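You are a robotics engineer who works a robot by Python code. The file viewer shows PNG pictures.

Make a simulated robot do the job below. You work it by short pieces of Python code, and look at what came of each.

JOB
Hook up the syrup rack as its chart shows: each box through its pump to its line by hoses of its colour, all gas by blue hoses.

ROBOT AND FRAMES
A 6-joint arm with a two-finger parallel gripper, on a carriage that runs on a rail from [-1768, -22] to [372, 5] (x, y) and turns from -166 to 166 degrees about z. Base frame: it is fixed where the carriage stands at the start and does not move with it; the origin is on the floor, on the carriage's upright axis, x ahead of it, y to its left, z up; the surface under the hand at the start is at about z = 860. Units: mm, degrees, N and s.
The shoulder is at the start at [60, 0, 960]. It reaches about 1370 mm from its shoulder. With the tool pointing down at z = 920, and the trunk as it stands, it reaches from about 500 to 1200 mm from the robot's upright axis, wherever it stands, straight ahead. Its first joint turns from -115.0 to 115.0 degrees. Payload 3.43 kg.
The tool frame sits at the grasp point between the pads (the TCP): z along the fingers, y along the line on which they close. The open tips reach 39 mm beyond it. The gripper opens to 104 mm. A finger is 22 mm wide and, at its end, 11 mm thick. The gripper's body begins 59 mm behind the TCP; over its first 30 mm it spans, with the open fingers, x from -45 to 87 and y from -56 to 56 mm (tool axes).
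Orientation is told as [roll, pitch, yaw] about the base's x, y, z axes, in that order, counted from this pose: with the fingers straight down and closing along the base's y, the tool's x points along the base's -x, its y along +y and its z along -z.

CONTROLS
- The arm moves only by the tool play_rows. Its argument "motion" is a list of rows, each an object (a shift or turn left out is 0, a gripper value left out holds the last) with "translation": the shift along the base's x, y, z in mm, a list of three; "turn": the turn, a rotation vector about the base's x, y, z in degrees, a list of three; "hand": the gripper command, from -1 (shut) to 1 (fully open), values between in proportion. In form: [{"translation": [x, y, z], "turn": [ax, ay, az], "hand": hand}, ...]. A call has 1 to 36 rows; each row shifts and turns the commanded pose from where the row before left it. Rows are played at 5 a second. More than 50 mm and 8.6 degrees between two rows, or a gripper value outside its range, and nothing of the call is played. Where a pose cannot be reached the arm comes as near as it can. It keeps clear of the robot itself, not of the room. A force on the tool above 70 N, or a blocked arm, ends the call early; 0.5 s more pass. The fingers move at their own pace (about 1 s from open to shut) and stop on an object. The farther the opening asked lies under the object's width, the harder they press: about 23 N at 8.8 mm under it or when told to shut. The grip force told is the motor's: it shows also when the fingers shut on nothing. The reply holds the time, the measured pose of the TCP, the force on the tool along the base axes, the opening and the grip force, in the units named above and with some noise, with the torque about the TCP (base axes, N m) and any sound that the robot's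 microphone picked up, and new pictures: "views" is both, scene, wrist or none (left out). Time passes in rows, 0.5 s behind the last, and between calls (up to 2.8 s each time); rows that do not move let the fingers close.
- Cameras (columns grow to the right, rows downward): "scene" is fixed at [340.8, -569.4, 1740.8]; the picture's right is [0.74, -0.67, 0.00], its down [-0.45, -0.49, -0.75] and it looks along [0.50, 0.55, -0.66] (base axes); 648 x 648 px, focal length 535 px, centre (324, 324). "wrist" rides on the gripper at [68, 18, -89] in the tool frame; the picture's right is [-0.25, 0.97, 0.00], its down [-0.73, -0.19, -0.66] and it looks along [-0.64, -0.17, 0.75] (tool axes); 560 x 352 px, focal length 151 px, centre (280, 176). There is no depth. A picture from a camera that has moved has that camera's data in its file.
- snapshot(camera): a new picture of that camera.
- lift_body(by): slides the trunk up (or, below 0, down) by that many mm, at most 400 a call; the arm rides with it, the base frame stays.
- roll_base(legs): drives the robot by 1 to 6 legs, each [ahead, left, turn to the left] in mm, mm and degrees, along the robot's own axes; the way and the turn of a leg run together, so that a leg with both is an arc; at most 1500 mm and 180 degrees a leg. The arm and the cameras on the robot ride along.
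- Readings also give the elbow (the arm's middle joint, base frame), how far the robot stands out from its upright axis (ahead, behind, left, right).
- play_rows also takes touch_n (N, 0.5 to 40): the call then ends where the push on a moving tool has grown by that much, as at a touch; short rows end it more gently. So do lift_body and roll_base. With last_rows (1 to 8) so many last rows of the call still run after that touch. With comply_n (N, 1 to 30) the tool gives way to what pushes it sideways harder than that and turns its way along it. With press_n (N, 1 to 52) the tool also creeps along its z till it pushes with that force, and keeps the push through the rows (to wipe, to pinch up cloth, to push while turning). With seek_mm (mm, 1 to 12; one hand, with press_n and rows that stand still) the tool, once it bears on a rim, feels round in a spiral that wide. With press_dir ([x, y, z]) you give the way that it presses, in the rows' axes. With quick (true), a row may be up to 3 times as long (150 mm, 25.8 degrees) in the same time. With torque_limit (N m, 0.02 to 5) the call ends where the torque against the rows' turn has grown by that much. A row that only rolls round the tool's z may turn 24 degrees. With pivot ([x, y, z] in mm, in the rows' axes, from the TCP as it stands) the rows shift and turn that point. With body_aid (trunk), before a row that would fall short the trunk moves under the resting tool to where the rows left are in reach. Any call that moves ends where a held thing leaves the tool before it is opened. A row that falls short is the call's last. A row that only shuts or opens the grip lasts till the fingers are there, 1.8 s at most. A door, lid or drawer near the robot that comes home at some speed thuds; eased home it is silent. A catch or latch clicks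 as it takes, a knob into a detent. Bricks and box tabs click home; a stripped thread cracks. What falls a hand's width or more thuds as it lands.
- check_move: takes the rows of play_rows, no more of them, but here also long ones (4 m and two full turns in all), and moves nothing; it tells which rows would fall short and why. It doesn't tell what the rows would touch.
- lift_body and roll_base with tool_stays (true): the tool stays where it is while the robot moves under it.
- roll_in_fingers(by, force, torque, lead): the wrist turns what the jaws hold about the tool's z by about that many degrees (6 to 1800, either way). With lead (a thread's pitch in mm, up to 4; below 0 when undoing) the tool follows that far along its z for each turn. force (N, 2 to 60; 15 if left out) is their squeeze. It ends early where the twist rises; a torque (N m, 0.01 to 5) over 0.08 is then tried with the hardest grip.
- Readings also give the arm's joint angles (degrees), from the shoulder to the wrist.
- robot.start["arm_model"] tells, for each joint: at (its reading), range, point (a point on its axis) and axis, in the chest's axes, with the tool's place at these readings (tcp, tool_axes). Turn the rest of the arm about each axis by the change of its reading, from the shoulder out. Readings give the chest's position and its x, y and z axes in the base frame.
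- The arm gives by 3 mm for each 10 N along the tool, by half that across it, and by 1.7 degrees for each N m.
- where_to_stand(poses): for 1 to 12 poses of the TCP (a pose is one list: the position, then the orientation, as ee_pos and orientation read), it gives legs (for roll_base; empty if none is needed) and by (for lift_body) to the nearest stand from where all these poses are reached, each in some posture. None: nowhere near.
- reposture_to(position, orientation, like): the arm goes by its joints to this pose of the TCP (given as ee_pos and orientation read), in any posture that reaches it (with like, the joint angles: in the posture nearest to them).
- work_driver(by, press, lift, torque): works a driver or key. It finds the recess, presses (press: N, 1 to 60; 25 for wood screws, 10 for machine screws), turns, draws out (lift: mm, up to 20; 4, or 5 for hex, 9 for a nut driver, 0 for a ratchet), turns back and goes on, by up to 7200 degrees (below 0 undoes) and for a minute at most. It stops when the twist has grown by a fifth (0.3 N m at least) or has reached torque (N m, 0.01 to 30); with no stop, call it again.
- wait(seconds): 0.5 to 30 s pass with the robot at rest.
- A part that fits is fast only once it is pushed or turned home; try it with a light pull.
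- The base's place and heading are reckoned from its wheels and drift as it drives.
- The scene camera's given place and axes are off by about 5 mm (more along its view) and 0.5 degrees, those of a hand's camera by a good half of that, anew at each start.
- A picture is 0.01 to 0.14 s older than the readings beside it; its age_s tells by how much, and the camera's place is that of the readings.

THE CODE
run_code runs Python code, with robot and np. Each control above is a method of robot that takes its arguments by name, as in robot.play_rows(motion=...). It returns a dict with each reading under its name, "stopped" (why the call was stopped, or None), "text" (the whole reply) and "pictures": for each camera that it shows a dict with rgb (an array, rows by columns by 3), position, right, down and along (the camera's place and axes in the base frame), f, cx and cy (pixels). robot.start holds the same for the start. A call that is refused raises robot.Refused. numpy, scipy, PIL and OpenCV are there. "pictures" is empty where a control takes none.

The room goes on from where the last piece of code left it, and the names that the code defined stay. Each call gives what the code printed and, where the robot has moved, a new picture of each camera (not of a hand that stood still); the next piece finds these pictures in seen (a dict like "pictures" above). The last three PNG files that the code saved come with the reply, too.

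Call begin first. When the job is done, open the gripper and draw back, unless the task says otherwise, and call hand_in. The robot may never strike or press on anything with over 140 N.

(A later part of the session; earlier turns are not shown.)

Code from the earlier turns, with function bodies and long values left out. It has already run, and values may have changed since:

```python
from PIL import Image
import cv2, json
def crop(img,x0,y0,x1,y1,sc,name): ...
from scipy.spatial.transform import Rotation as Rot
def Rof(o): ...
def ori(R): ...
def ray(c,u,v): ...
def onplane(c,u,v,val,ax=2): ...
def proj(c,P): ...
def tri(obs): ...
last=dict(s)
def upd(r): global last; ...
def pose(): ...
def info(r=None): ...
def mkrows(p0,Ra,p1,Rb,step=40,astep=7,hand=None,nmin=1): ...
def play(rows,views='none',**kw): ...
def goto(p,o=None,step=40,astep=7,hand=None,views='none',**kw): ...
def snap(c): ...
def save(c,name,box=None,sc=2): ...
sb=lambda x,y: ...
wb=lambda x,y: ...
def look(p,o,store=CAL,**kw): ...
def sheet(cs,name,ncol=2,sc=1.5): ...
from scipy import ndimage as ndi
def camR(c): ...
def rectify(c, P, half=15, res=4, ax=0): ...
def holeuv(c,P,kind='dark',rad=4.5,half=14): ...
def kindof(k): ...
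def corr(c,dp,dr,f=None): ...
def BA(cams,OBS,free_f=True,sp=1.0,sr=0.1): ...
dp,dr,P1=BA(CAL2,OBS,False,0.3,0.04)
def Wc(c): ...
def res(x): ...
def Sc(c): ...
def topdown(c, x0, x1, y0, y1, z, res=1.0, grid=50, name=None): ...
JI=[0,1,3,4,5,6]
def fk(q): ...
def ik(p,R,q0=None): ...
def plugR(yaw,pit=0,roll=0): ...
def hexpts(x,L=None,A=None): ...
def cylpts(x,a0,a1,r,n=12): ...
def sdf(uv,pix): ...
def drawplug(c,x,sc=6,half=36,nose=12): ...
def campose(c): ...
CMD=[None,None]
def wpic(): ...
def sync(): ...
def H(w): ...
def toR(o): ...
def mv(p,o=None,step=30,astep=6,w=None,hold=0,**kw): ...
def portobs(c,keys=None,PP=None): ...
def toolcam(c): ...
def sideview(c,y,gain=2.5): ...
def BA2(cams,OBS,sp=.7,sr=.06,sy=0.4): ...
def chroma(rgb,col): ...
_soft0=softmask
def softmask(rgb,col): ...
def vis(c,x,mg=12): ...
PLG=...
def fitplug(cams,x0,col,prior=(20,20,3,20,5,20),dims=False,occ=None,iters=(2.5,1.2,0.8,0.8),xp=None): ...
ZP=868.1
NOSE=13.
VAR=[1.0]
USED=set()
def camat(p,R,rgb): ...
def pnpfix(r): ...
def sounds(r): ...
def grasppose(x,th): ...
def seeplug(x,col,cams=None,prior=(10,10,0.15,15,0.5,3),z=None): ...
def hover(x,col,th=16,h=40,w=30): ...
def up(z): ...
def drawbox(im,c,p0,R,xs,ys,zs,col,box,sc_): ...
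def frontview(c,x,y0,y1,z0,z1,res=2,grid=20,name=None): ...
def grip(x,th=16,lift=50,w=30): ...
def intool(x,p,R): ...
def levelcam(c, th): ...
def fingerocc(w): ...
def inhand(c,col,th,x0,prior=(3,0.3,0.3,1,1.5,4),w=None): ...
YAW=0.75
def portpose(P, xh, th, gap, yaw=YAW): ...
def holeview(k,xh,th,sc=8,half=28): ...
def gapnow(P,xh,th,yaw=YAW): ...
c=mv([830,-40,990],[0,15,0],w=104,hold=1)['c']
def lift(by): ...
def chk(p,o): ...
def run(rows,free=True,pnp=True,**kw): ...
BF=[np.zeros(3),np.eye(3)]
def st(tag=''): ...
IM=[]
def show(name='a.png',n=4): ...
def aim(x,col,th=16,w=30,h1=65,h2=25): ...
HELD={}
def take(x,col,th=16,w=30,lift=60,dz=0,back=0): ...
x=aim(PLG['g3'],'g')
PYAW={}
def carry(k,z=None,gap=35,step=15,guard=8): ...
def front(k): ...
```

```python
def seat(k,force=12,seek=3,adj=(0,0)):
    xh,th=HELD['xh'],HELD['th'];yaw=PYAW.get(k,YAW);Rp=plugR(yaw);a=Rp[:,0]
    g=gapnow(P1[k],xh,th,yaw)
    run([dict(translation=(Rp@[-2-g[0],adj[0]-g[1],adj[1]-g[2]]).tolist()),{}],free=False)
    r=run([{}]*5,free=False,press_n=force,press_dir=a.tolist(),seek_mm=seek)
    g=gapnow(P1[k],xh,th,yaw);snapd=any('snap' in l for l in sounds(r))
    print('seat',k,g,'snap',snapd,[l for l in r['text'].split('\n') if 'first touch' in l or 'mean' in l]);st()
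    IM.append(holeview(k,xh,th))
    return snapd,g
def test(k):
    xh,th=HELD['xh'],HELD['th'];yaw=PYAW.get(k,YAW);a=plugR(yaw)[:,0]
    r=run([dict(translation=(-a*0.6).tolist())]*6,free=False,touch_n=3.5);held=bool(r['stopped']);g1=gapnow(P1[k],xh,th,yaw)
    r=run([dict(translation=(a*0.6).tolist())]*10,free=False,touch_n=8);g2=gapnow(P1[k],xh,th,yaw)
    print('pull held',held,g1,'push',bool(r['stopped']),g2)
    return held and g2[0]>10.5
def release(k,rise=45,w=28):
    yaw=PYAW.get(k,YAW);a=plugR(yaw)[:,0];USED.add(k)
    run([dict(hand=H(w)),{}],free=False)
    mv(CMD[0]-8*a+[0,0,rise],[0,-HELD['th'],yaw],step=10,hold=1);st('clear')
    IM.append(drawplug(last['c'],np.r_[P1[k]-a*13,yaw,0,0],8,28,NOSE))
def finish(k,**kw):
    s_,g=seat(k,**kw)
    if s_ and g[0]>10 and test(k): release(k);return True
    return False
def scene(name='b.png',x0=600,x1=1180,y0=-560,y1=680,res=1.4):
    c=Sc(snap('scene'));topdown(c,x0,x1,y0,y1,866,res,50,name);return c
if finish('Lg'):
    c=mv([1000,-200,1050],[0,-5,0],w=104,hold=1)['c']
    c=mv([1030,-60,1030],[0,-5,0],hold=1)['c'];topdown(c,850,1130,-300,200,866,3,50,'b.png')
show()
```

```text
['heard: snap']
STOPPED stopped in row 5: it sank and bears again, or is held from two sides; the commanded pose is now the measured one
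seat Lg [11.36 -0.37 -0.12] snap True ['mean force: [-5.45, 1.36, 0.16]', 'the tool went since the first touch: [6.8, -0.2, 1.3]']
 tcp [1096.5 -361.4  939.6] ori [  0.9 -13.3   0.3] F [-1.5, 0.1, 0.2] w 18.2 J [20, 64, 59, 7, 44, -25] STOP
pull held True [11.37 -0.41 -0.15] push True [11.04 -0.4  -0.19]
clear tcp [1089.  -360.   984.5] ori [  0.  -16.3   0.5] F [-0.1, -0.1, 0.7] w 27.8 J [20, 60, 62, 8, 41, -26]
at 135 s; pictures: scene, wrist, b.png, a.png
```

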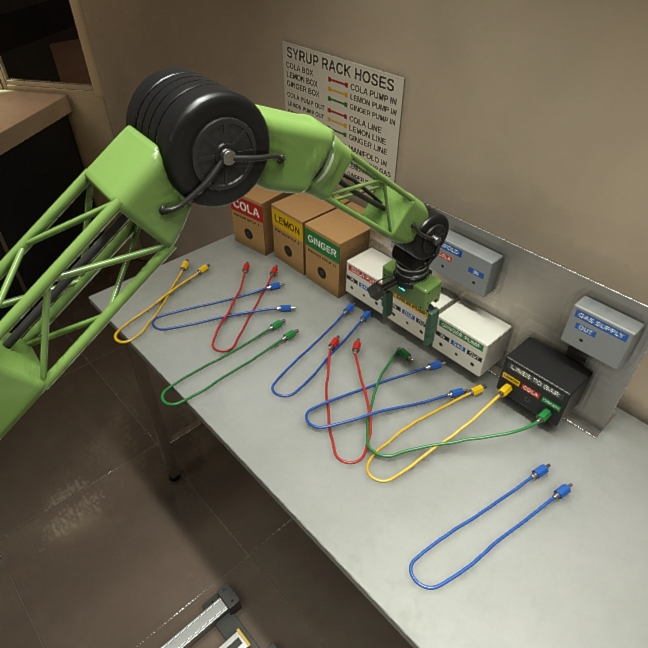

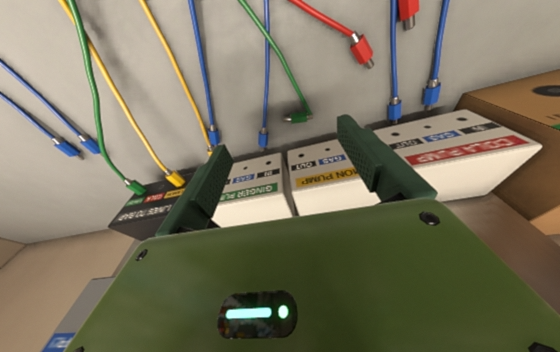

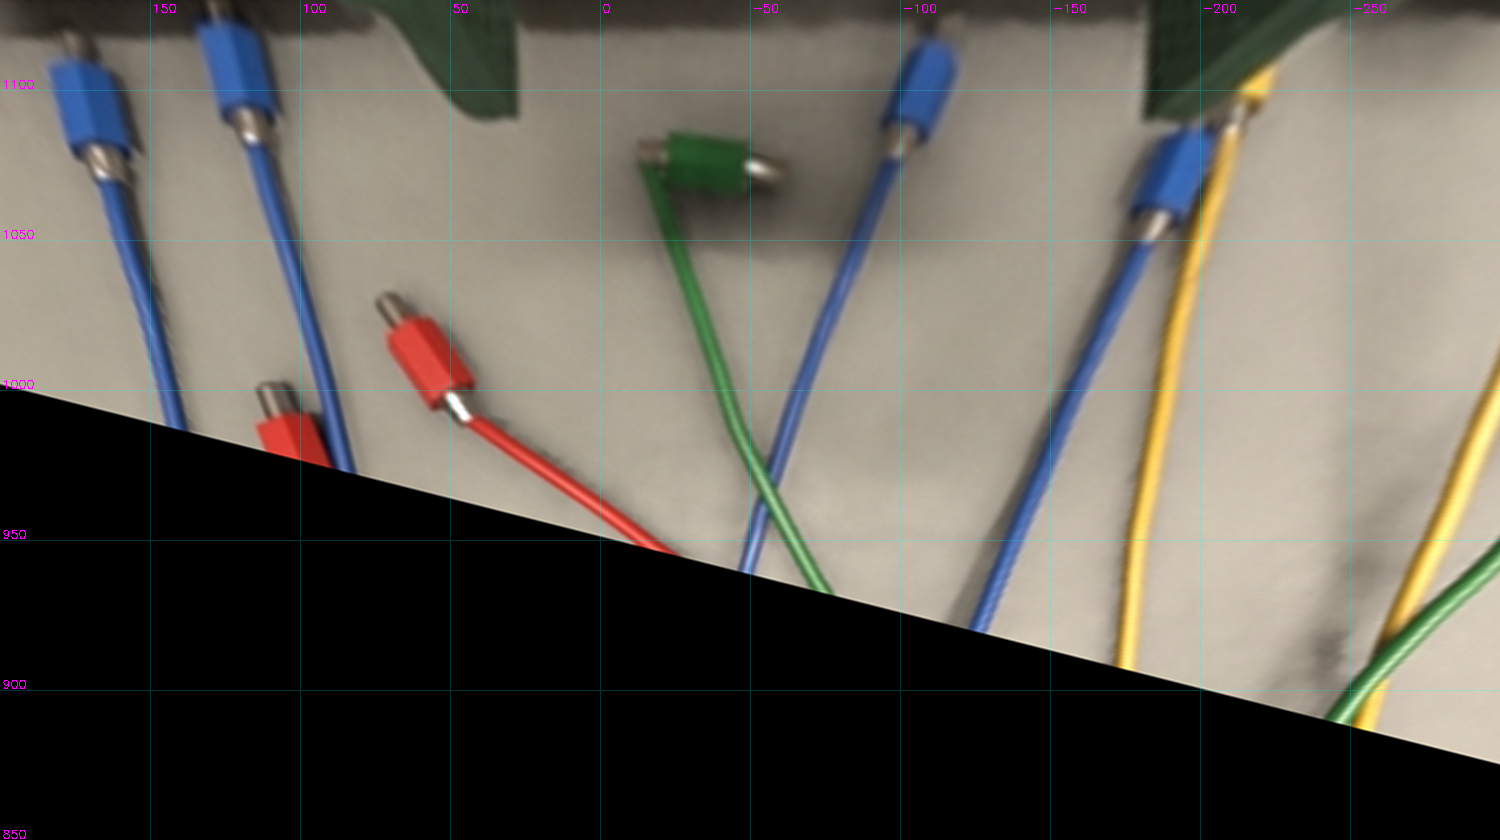

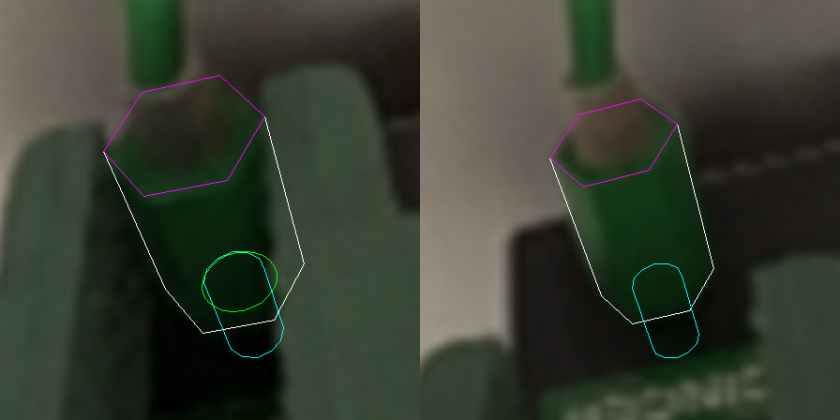

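```python
ZT=860.7
def tipdrop(th,w): 
    t=np.radians(th);L=22.7+(w-14)*0.125
    return L*np.cos(t)+10*np.sin(abs(t))+0.85
def hosefit(c,p,yaw,col,z=865,L=14,Wd=16):
    d=plugR(yaw)[:,0];n=plugR(yaw)[:,1];ss=np.arange(-L,L+1,2.);tt=np.arange(-Wd,Wd+.1,.25)
    Q=np.array([p[0],p[1],z])+ss[:,None,None]*d+tt[None,:,None]*n
    uv=proj(c,Q).astype(np.float32)-.5;M=cv2.remap(_soft0(c['rgb'],col),uv[...,0],uv[...,1],cv2.INTER_LINEAR)
    M=cv2.GaussianBlur(M,(0,1),8,sigmaY=0.01) if False else ndi.gaussian_filter1d(M,8,axis=1)
    pk=tt[M.argmax(1)];q=M.max(1);k=q>0.35
    if k.sum()<5: print('no hose');return np.array(p[:2]),yaw
    A=np.polyfit(ss[k],pk[k],1);return np.array(p[:2])+n[:2]*A[1],yaw+np.degrees(np.arctan(A[0]))
def mark(c,P,sc=5,half=42):
    cx,cy=proj(c,P).astype(int);Mx=np.array([[sc,0,-(cx-half)*sc+sc/2-.5],[0,sc,-(cy-half)*sc+sc/2-.5]],float)
    im=cv2.warpAffine(c['rgb'],Mx,(2*half*sc,2*half*sc),flags=cv2.INTER_CUBIC)
    cv2.circle(im,tuple(((proj(c,P)-[cx-half,cy-half])*sc).astype(int)),5,(255,0,255),2);return im
def pinch(p,yaw,col,th=8,w=22,z=865,h=40,zmin=None):
    p=np.array(p,float)
    def tcp(p,yaw,zz): return np.r_[p[:2]-plugR(yaw)[:2,0]*(22*np.sin(np.radians(th))-3),zz]
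    z0=(ZT+0.8 if zmin is None else zmin)+tipdrop(th,w)
    mv(tcp(p,yaw,z0+h),[0,-th,yaw],w=w,hold=1)
    p,yaw=hosefit(last['c'],p,yaw,col,z);print('hose',p,round(yaw,1));IM.append(mark(last['c'],np.r_[p,z]))
    mv(tcp(p,yaw,z0+14),[0,-th,yaw],step=10)
    r=mv(tcp(p,yaw,z0),step=4,touch_n=4);st('down');IM.append(mark(last['c'],np.r_[p,z]))
    run([dict(hand=H(9)),dict(translation=[0,0,-(w-9)*0.12])],free=False)
    r=run([dict(hand=-1),{}],free=False);st('pinch');IM.append(mark(last['c'],np.r_[p,z]))
    return r['grip_width']>2
def letgo(w=22,rise=70):
    run([dict(translation=[0,0,2]),dict(hand=H(w)),{}],free=False)
    mv(CMD[0]+[0,0,rise],step=15,hold=1)
def survey(p,o=(0,0,0),box=None,name='b.png',res=3):
    c=mv(p,list(o),w=104,hold=1)['c'];box=box or (p[0]-170,1135,p[1]-230,p[1]+230)
    topdown(c,*box,867,res,50,name);return c
if pinch([1035,-30],18,'g'):
    mv(CMD[0]+[0,0,4]);mv(CMD[0]+[-75,5,0],[0,-8,5],step=6,hold=1);st();mv(CMD[0]+[0,0,-4])
letgo()
c=survey([970,-100,1020],(0,5,0));show()
```

```text
hose [1035.05  -30.16] 20.1
down tcp [1034.5  -31.2  887.8] ori [ 0.2 -7.9 19.9] F [-0.1, -0.1, 0.2] w 22.8 J [2, 59, 80, 5, 32, -27] 
pinch tcp [1034.2  -31.5  886.2] ori [ 0.2 -8.  19.8] F [0.1, -0.2, 0.0] w 5.0 J [2, 59, 80, 5, 32, -27] 
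 tcp [960.5 -26.9 890.7] ori [-0.3 -7.4  5.4] F [0.1, 1.0, -0.4] w 5.0 J [1, 54, 93, 1, 24, -8]
at 148 s; pictures: scene, wrist, b.png, a.png
```

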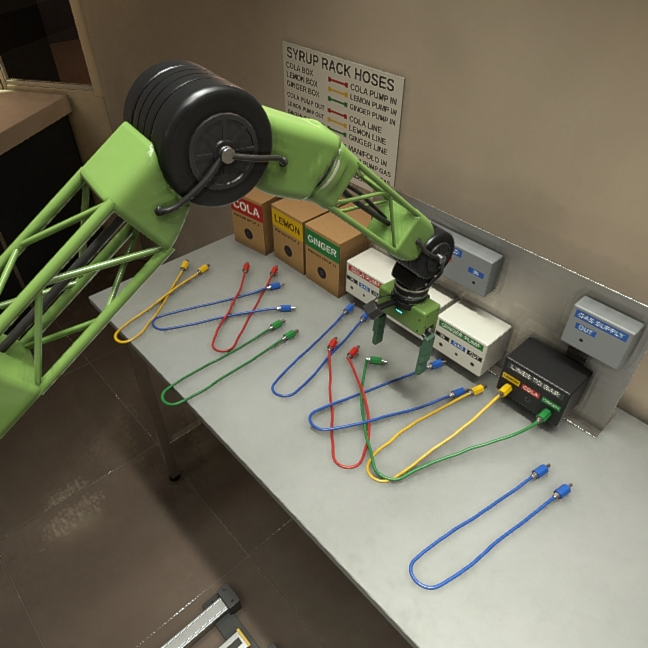

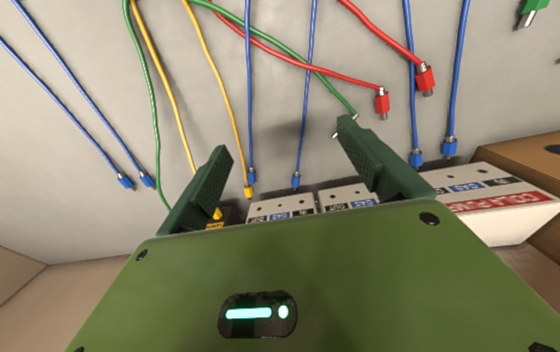

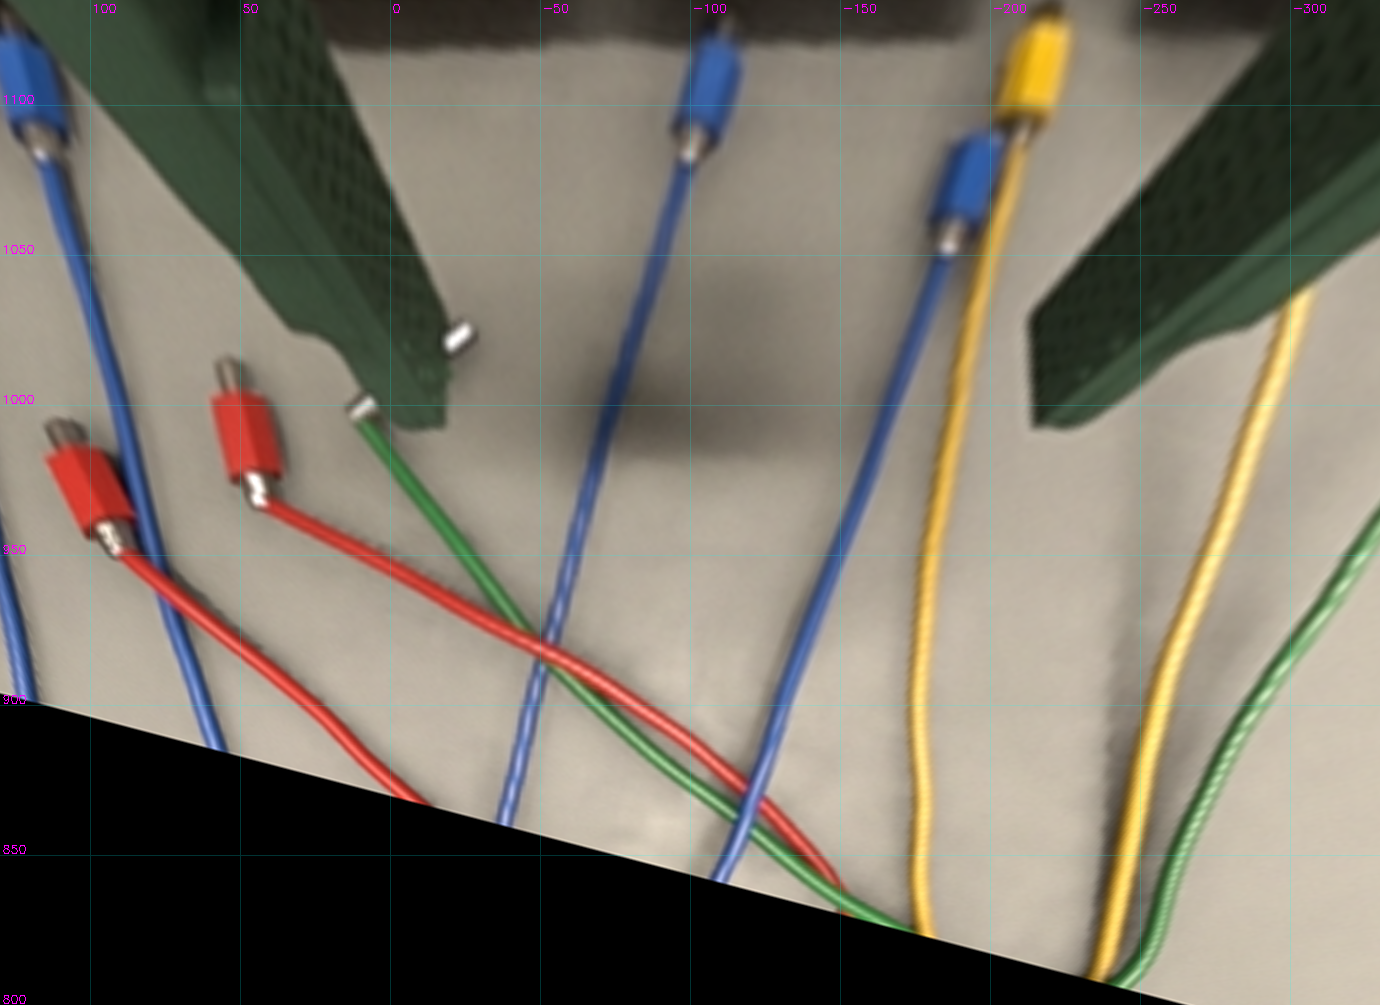

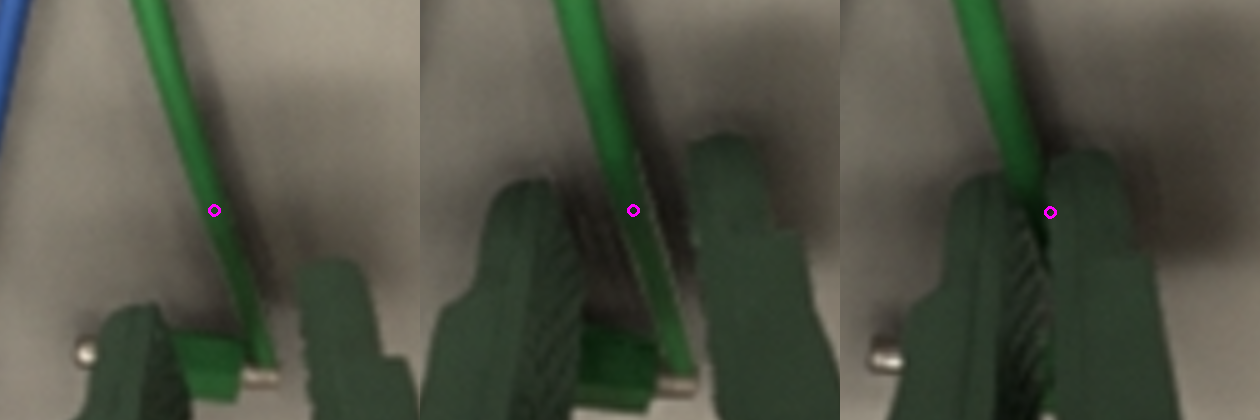

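```python
if pinch([935,-178],-4,'y',th=2):
    mv(CMD[0]+[0,0,5]);mv(CMD[0]+[-95,-12,0],[0,0,-8],step=6,hold=1);st();mv(CMD[0]+[0,0,-5])
letgo()
c=survey([1000,-150,1030],(0,5,0),box=(850,1135,-380,120));show()
```

```text
hose [ 934.93 -179.  ] -4.5
down tcp [ 937.2 -179.1  887. ] ori [ 0.1 -2.3 -4.2] F [-0.7, -0.9, 0.0] w 22.3 J [11, 55, 91, 0, 31, -8] 
pinch tcp [ 936.1 -179.8  886.1] ori [ 0.2 -2.3 -4.3] F [0.3, 0.8, 1.2] w 4.2 J [11, 55, 91, 0, 31, -8] 
 tcp [ 842.1 -191.   891.5] ori [ 0.1 -0.3 -8.2] F [0.4, -0.4, -0.2] w 4.2 J [13, 51, 103, 0, 24, -5]
at 163 s; pictures: scene, wrist, b.png, a.png
```

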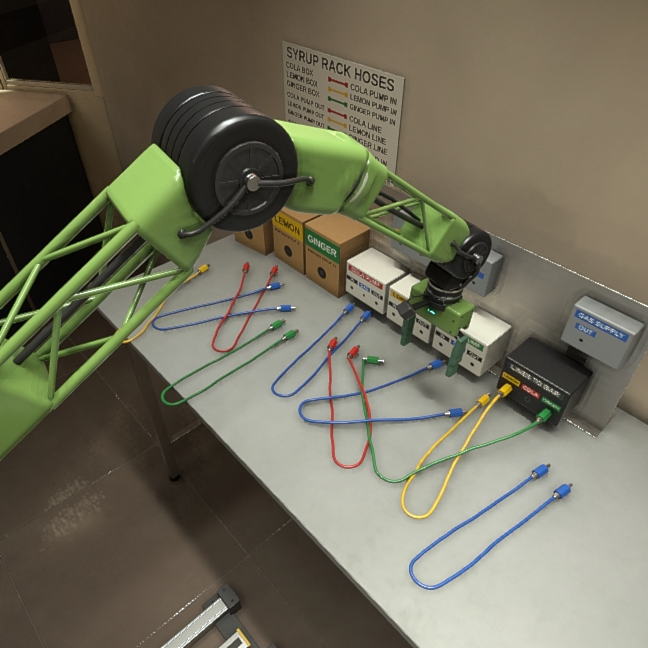

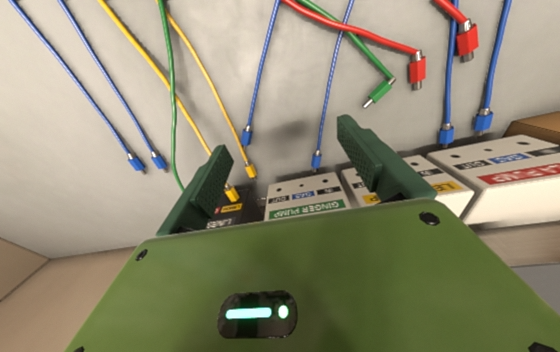

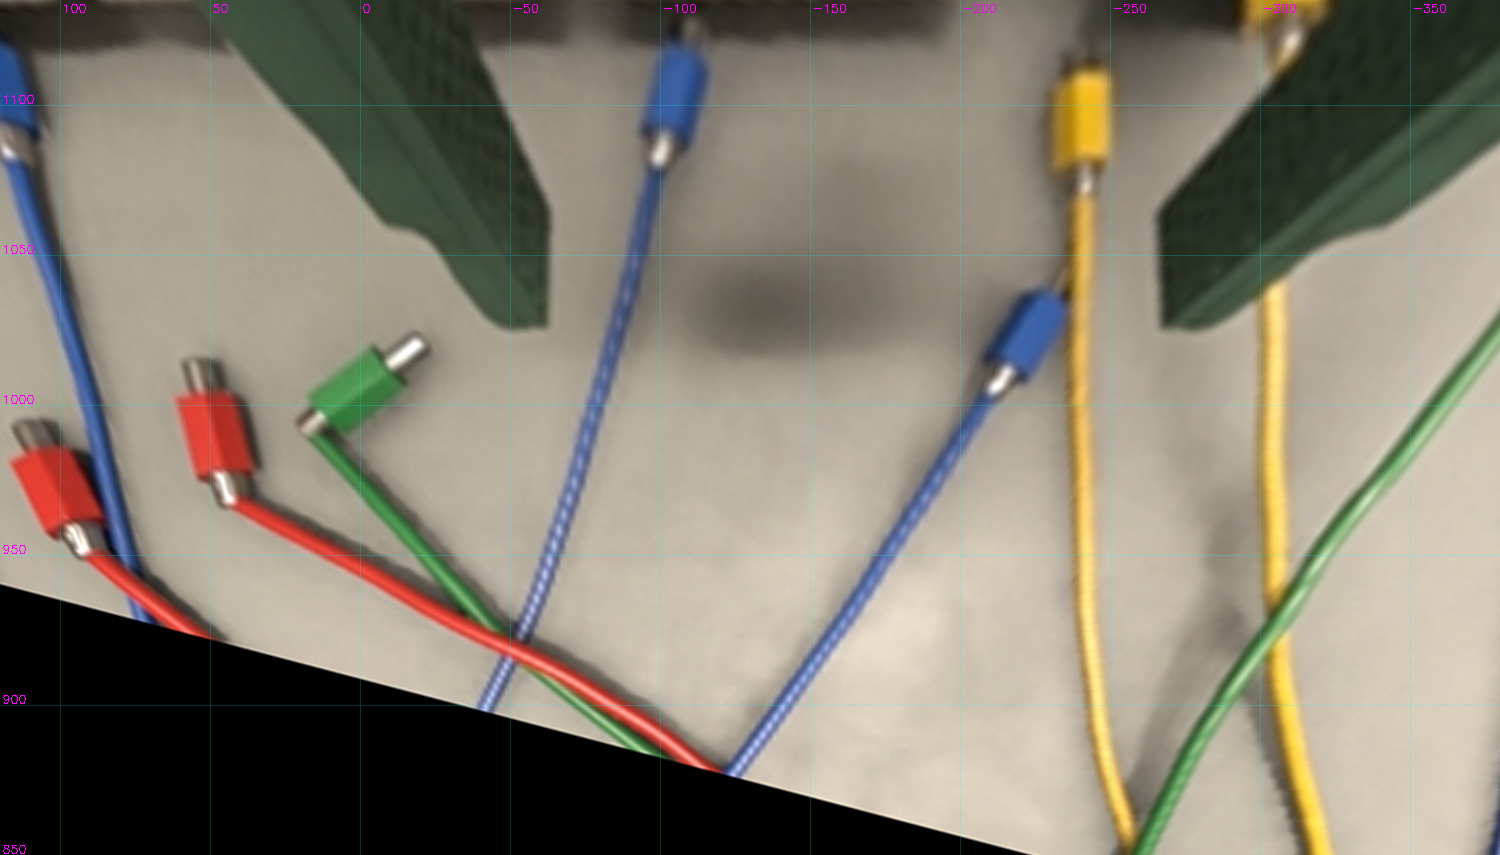

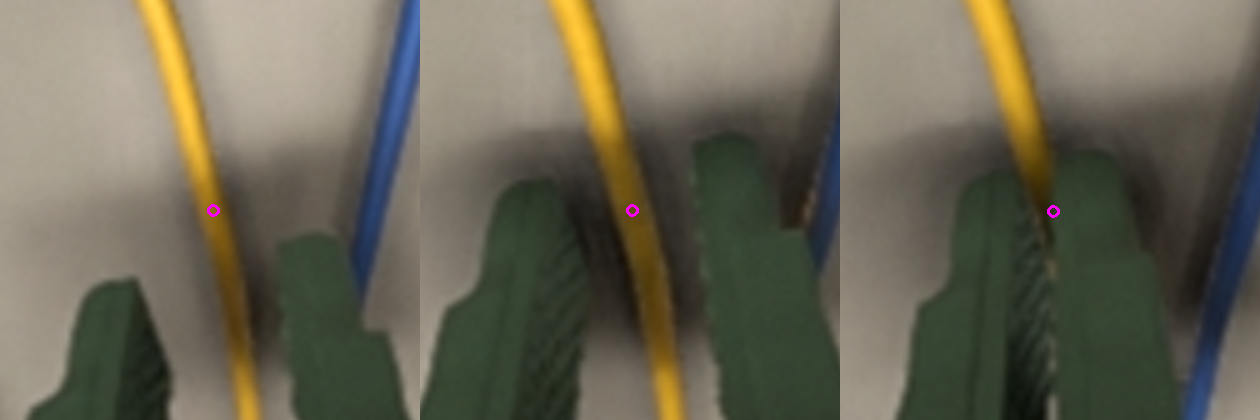

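```python
if pinch([980,-240],0,'y',th=5,w=18):
    z0=CMD[0][2]
    mv(CMD[0]+[-20,0,30],step=8);mv(CMD[0]+[0,0,45],step=10,hold=1);st()
    c=mv([975,-150,z0+75],[0,-5,22],step=10,astep=3,hold=3)['c'];IM.append(mark(c,CMD[0]+[60,25,-40],3,70))
    c=mv([972,-152,z0+45],step=6,hold=1)['c'];IM.append(mark(c,CMD[0]+[60,25,-40],3,70))
    c=mv([940,-165,z0+2],step=5,hold=1)['c'];IM.append(mark(c,CMD[0]+[60,25,-40],3,70));st()
letgo(w=18)
c=survey([1000,-130,1030],(0,5,0),box=(850,1135,-380,120));show()
```

```text
hose [ 980. -242.] 2.9
down tcp [ 981.  -242.4  887.3] ori [ 0.3 -5.2  2.6] F [1.0, 0.1, 0.0] w 18.0 J [15, 58, 83, 3, 33, -20] 
pinch tcp [ 983.1 -243.8  887.8] ori [ 0.3 -5.2  2.6] F [0.0, -0.2, 0.1] w 0.0 J [15, 58, 82, 3, 33, -20]
at 172 s; pictures: scene, wrist, b.png, a.png
```

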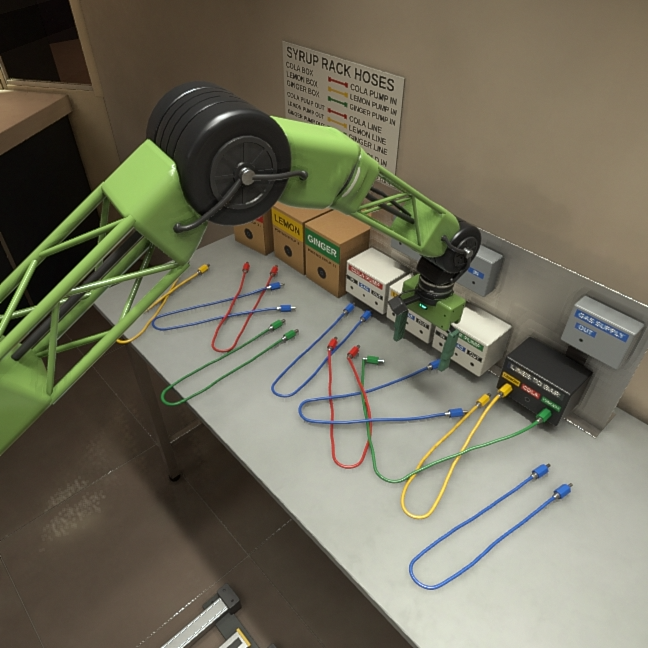

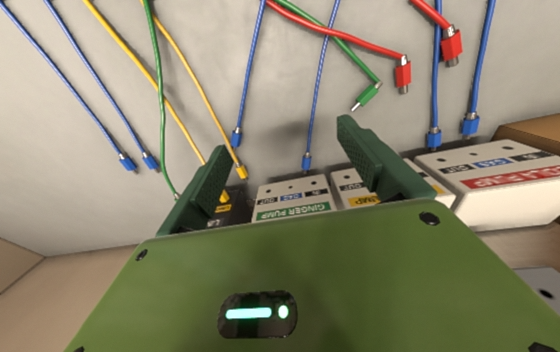

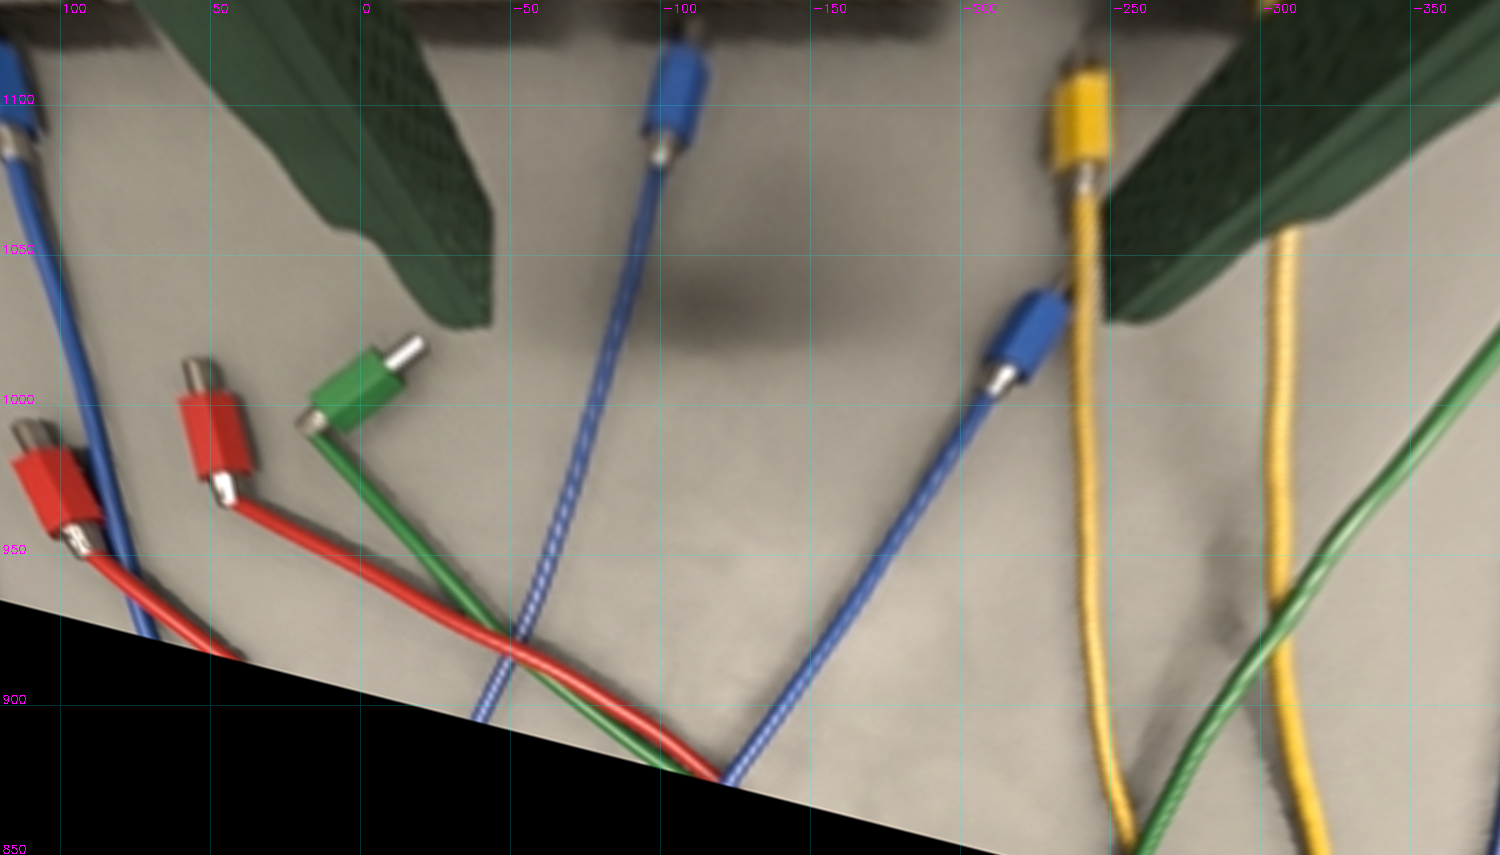

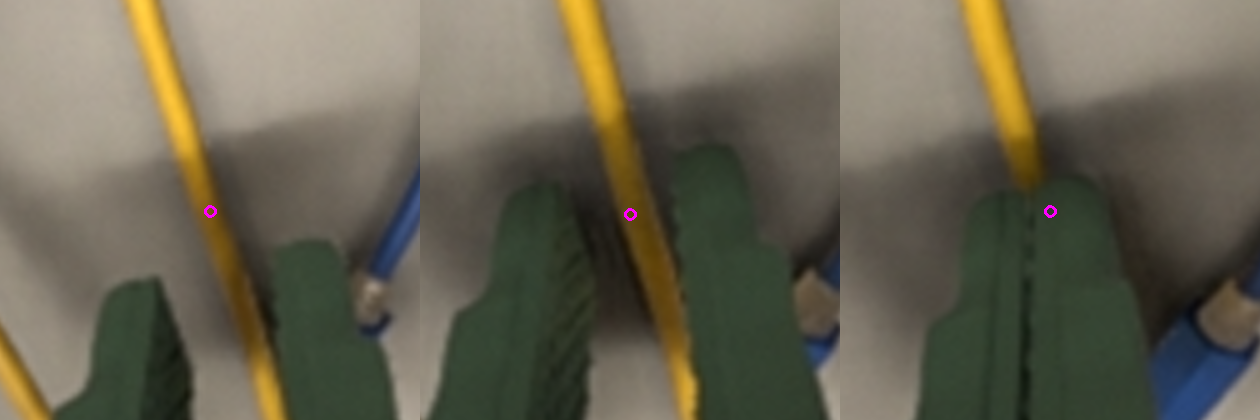

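```python
def pinch(p,yaw,col,th=8,w=22,z=865,h=40,zmin=None,fit=True):
    p=np.array(p,float)
    def tcp(p,yaw,zz): return np.r_[p[:2]-plugR(yaw)[:2,0]*(22*np.sin(np.radians(th))-3),zz]
    z0=(ZT if zmin is None else zmin)+tipdrop(th,w)
    mv(tcp(p,yaw,z0+h),[0,-th,yaw],w=w,hold=1)
    if fit: p,yaw=hosefit(last['c'],p,yaw,col,z)
    print('hose',p,round(yaw,1));IM.append(mark(last['c'],np.r_[p,z]))
    mv(tcp(p,yaw,z0+8),[0,-th,yaw],step=8)
    r=mv(tcp(p,yaw,z0-(5 if zmin is None else 0)),step=1.5,touch_n=3);st('down %.1f'%(CMD[0][2]-z0));IM.append(mark(last['c'],np.r_[p,z]))
    run([dict(hand=H(9)),dict(translation=[0,0,-(w-9)*0.11])],free=False)
    r=run([dict(hand=-1),{}],free=False);st('pinch');IM.append(mark(last['c'],np.r_[p,z]))
    return r['grip_width']>2
if pinch([980,-241],2,'y',th=5,w=18):
    z0=CMD[0][2]
    mv(CMD[0]+[-20,0,30],step=8);mv(CMD[0]+[0,0,45],step=10,hold=1);st()
    c=mv([975,-150,z0+75],[0,-5,22],step=10,astep=3,hold=3)['c'];IM.append(mark(c,CMD[0]+[60,25,-40],3,70))
    c=mv([972,-152,z0+45],step=6,hold=1)['c'];IM.append(mark(c,CMD[0]+[60,25,-40],3,70))
    c=mv([940,-165,z0+2],step=5,hold=1)['c'];IM.append(mark(c,CMD[0]+[60,25,-40],3,70));st()
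letgo(w=18)
c=survey([1000,-130,1030],(0,5,0),box=(850,1135,-380,120));show()
```

```text
hose [ 980.11 -244.23] 2.9
down -0.6 tcp [ 979.6 -242.7  885. ] ori [ 0.1 -5.1  2.5] F [-0.3, 0.2, -0.3] w 18.3 J [15, 58, 83, 3, 33, -20] STOP
pinch tcp [ 979.1 -243.2  885.1] ori [ 0.1 -5.2  2.5] F [0.0, -0.2, 0.6] w 5.4 J [15, 58, 83, 3, 33, -20] 
 tcp [ 959.1 -241.6  958.8] ori [ 0.2 -5.   2.5] F [-0.3, -0.3, -1.5] w 5.4 J [15, 52, 86, 2, 36, -20] 
 tcp [ 939.5 -164.6  887.5] ori [-0.4 -4.9 22. ] F [2.2, -0.1, 4.2] w 5.4 J [11, 55, 92, 5, 28, -37]
at 194 s; pictures: scene, wrist, b.png, a.png
```

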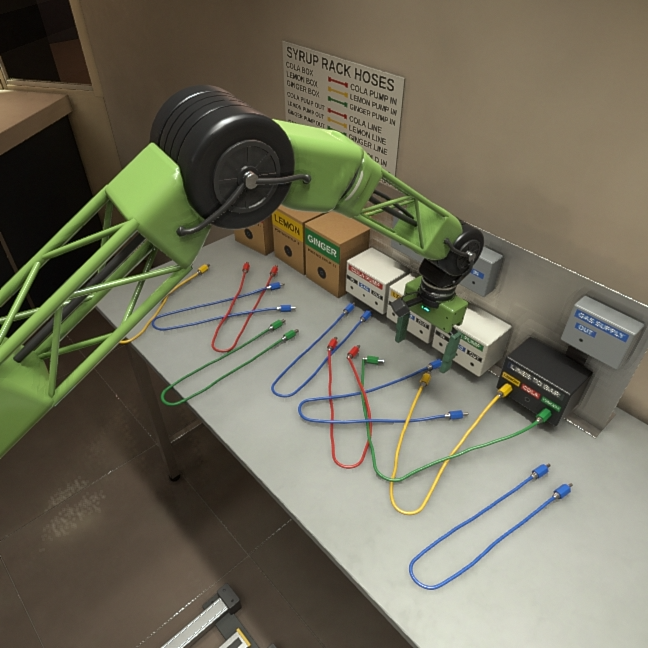

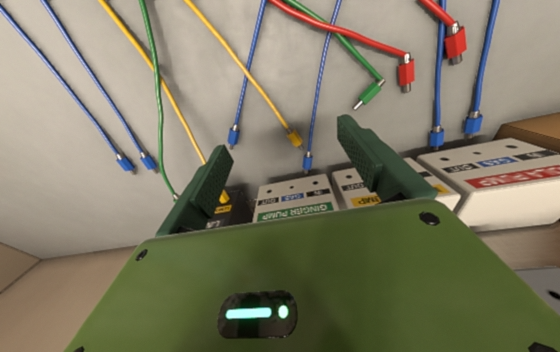

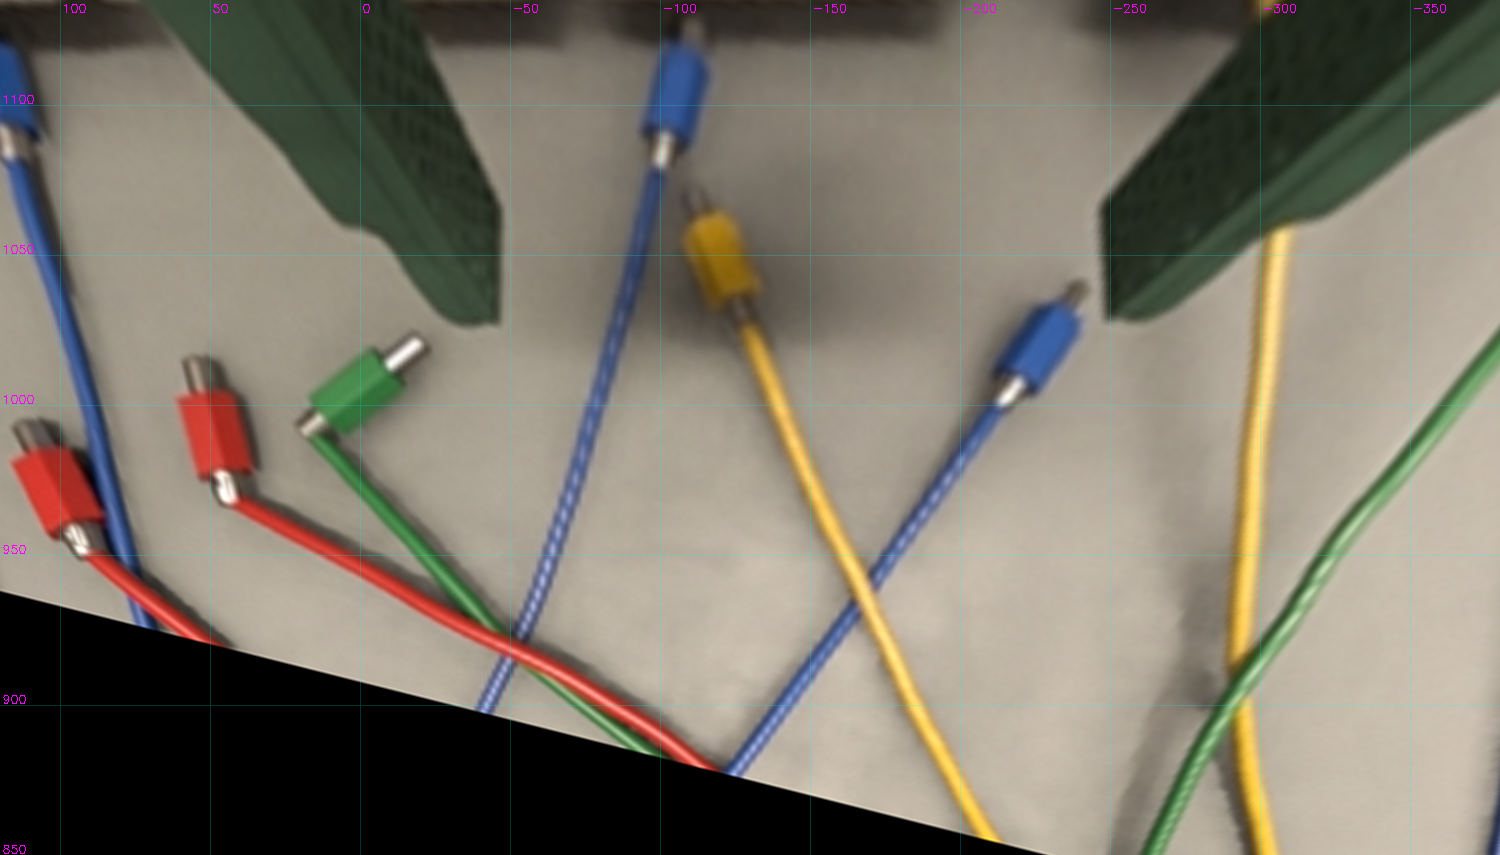

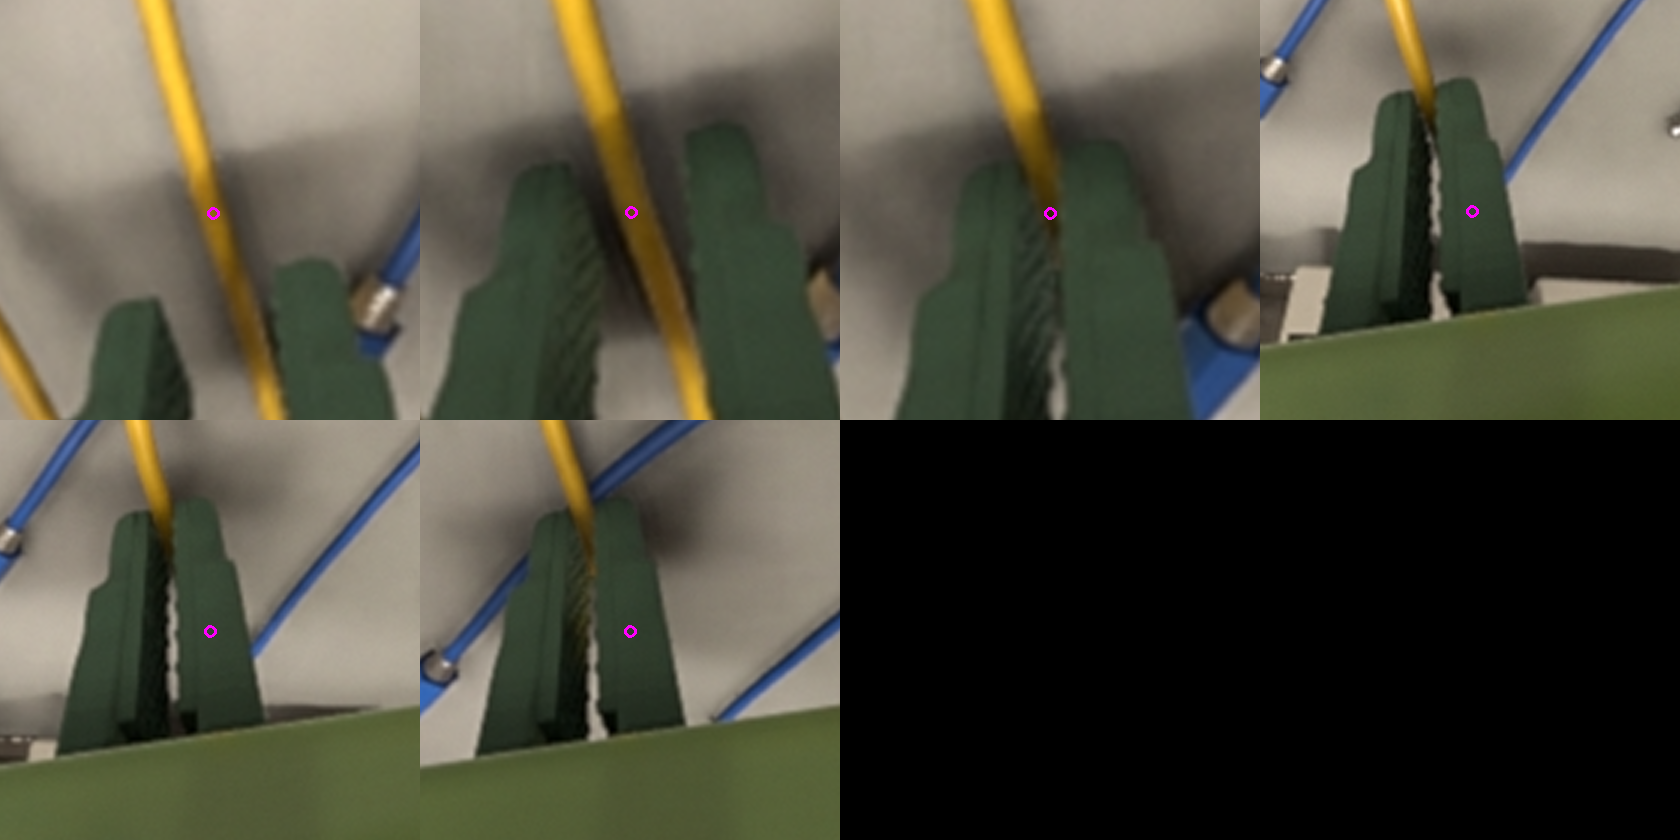

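```python
def aim(x,col,th=16,w=30,h1=65,h2=28):
    x1=hover(x,col,th,h1,w);IM.append(drawplug(last['c'],x1,6,36,NOSE));c1=last['c']
    p,R=grasppose(x1,th);mv(p+[0,0,h2],R,hold=1)
    x2,e=seeplug(x1,col,prior=(3,3,0.15,0.7,0.3,1));print('fit',x2,round(e,3));IM.append(drawplug(last['c'],x2,6,36,NOSE));st('aim')
    return x2
x=aim([1047,-120,ZP,22,0,0],'y',w=26);ok=take(x,'y',w=26)
if ok and carry('lOUT',z=955): front('lOUT')
show()
```

```text
fit [1046.02 -120.86  868.08   23.27   -0.05    2.57] 0.112
fit [1046.14 -121.08  868.04   23.38   -0.05    0.62] 0.246
aim tcp [1041.5 -122.8  914.9] ori [  0.1 -16.1  23.1] F [1.0, 0.2, 0.0] w 25.9 J [9, 57, 82, 18, 27, -47] 
down tcp [1039.4 -123.2  889.5] ori [  0.1 -16.   23.2] F [0.6, 0.5, 0.0] w 25.9 J [9, 58, 83, 19, 26, -49] 
nominal 7.0 -19.9 in hand [  8.45   0.18 -19.97   0.02  -0.04   1.49] 0.32 w 18.1
lift tcp [1038.1 -122.   947.8] ori [  0.2 -16.1  23.2] F [0.0, -0.2, -0.4] w 18.1 J [9, 55, 82, 17, 29, -46] 
over tcp [1043.4  -44.9  956.3] ori [ -0.2 -16.    0.6] F [0.3, -1.0, 0.2] w 18.1 J [2, 54, 84, 1, 25, -4] 
['cGAS', 'cOUT', 'gGAS', 'gOUT', 'lGAS', 'lIN'] [0.27 0.34 0.09]
front tcp [1074.5  -45.   936.9] ori [ -0.2 -15.8   0.8] F [-0.4, -0.6, 0.4] w 18.1 J [2, 57, 79, 1, 28, -4] 
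[-4.84 -0.88 -1.61]
at 208 s; pictures: scene, wrist, a.png
```

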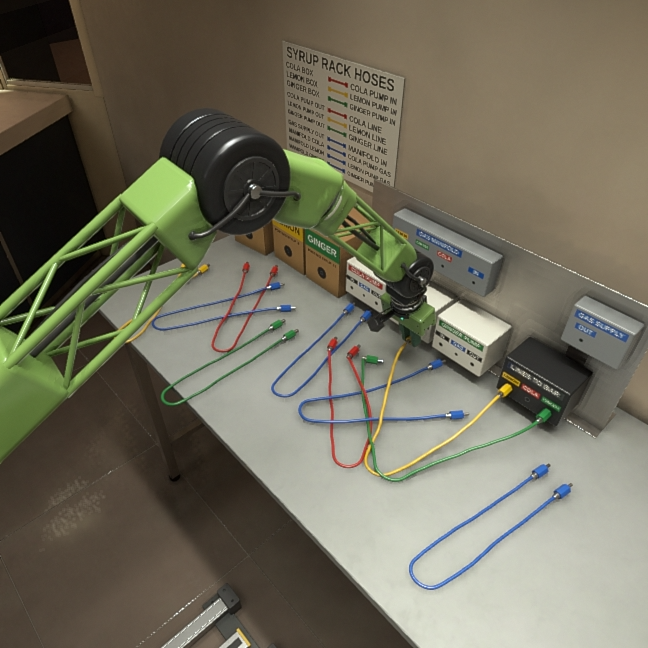

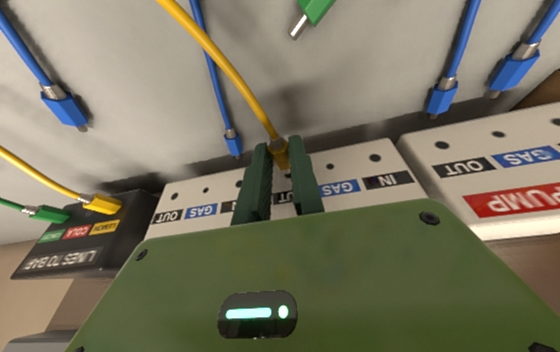

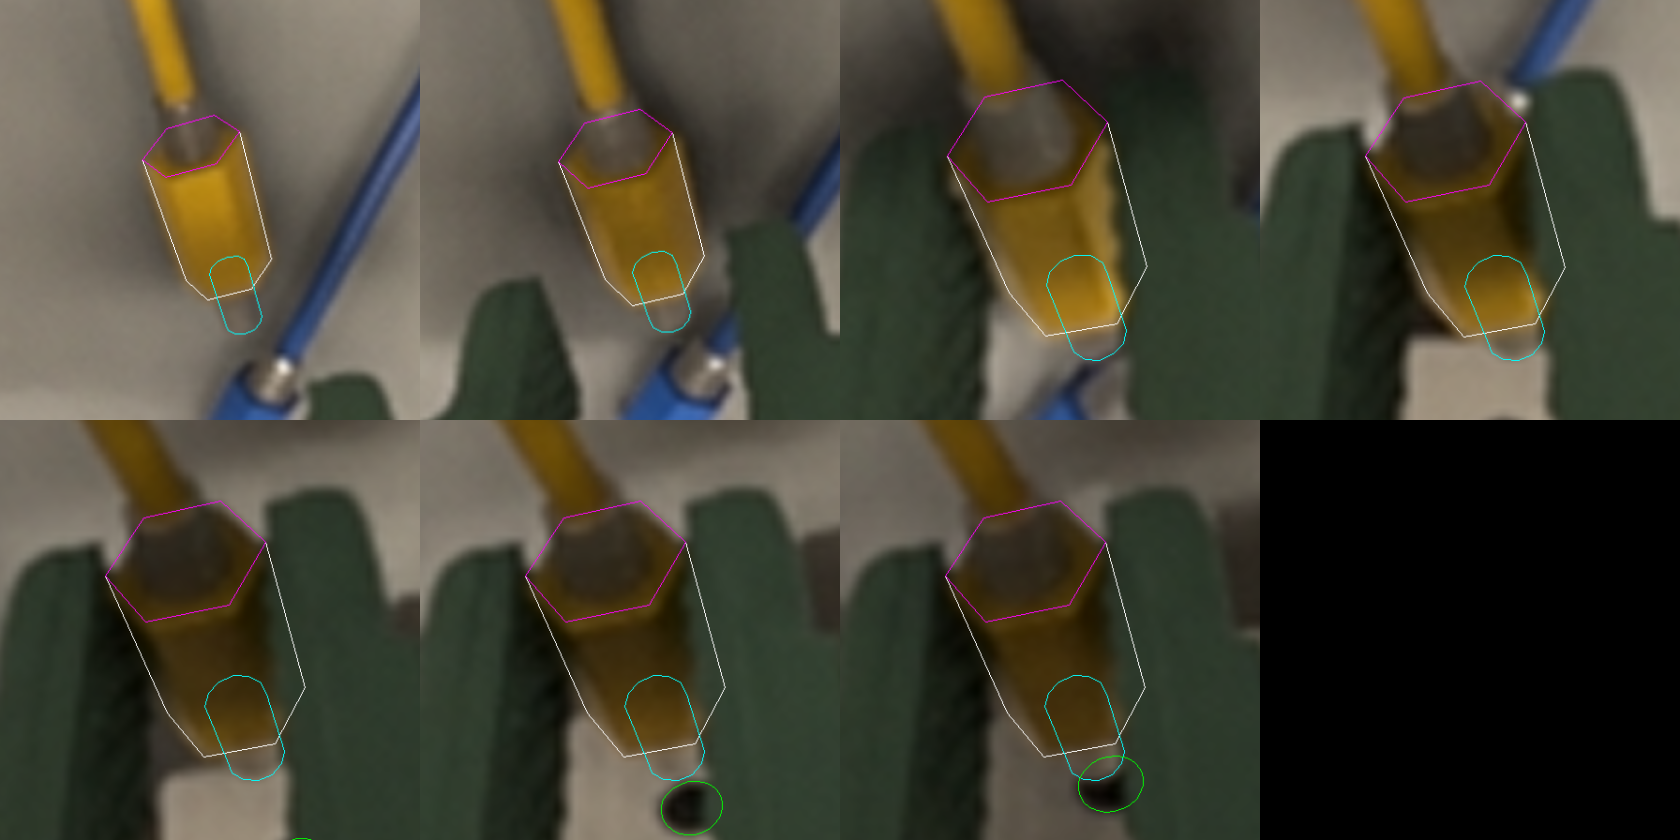

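```python
def seat(k,force=12,seek=3,adj=(0,0)):
    xh,th=HELD['xh'],HELD['th'];yaw=PYAW.get(k,YAW);Rp=plugR(yaw);a=Rp[:,0]
    for i in range(4):
        g=gapnow(P1[k],xh,th,yaw);e=np.array([-3.5-g[0],adj[0]-g[1],adj[1]-g[2]])
        if np.hypot(*e[1:])<0.4 and abs(e[0])<2: break
        VAR[0]+=0.3;run([dict(translation=(Rp@e).tolist()),{}]);print('  trim',gapnow(P1[k],xh,th,yaw))
    IM.append(holeview(k,xh,th))
    r=run([{}]*5,free=False,press_n=force,press_dir=a.tolist(),seek_mm=seek)
    g=gapnow(P1[k],xh,th,yaw);snapd=any('snap' in l for l in sounds(r))
    print('seat',k,g,'snap',snapd,[l for l in r['text'].split('\n') if 'first touch' in l or 'mean' in l]);st()
    IM.append(holeview(k,xh,th))
    return snapd,g
if finish('lOUT'):
    c=survey([990,-100,1040],(0,5,0),box=(850,1135,-380,120))
show()
```

```text
trim [-4.07  0.04  1.05]
  trim [-3.18 -0.6  -0.63]
  trim [-2.68  0.27  0.68]
  trim [-2.68  0.15  0.61]
STOPPED stopped in row 5: it sank and bears again, or is held from two sides; the commanded pose is now the measured one
seat lOUT [ 8.54 -0.17  0.21] snap False ['mean force: [-6.45, 0.02, 1.72]', 'the tool went since the first touch: [5.1, -0.7, 0.3]']
 tcp [1088.4  -44.7  939.6] ori [  0.2 -14.4   1.4] F [-4.7, 2.1, 0.1] w 18.1 J [2, 58, 75, 2, 32, -6] STOP
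at 219 s; pictures: scene, wrist, a.png
```

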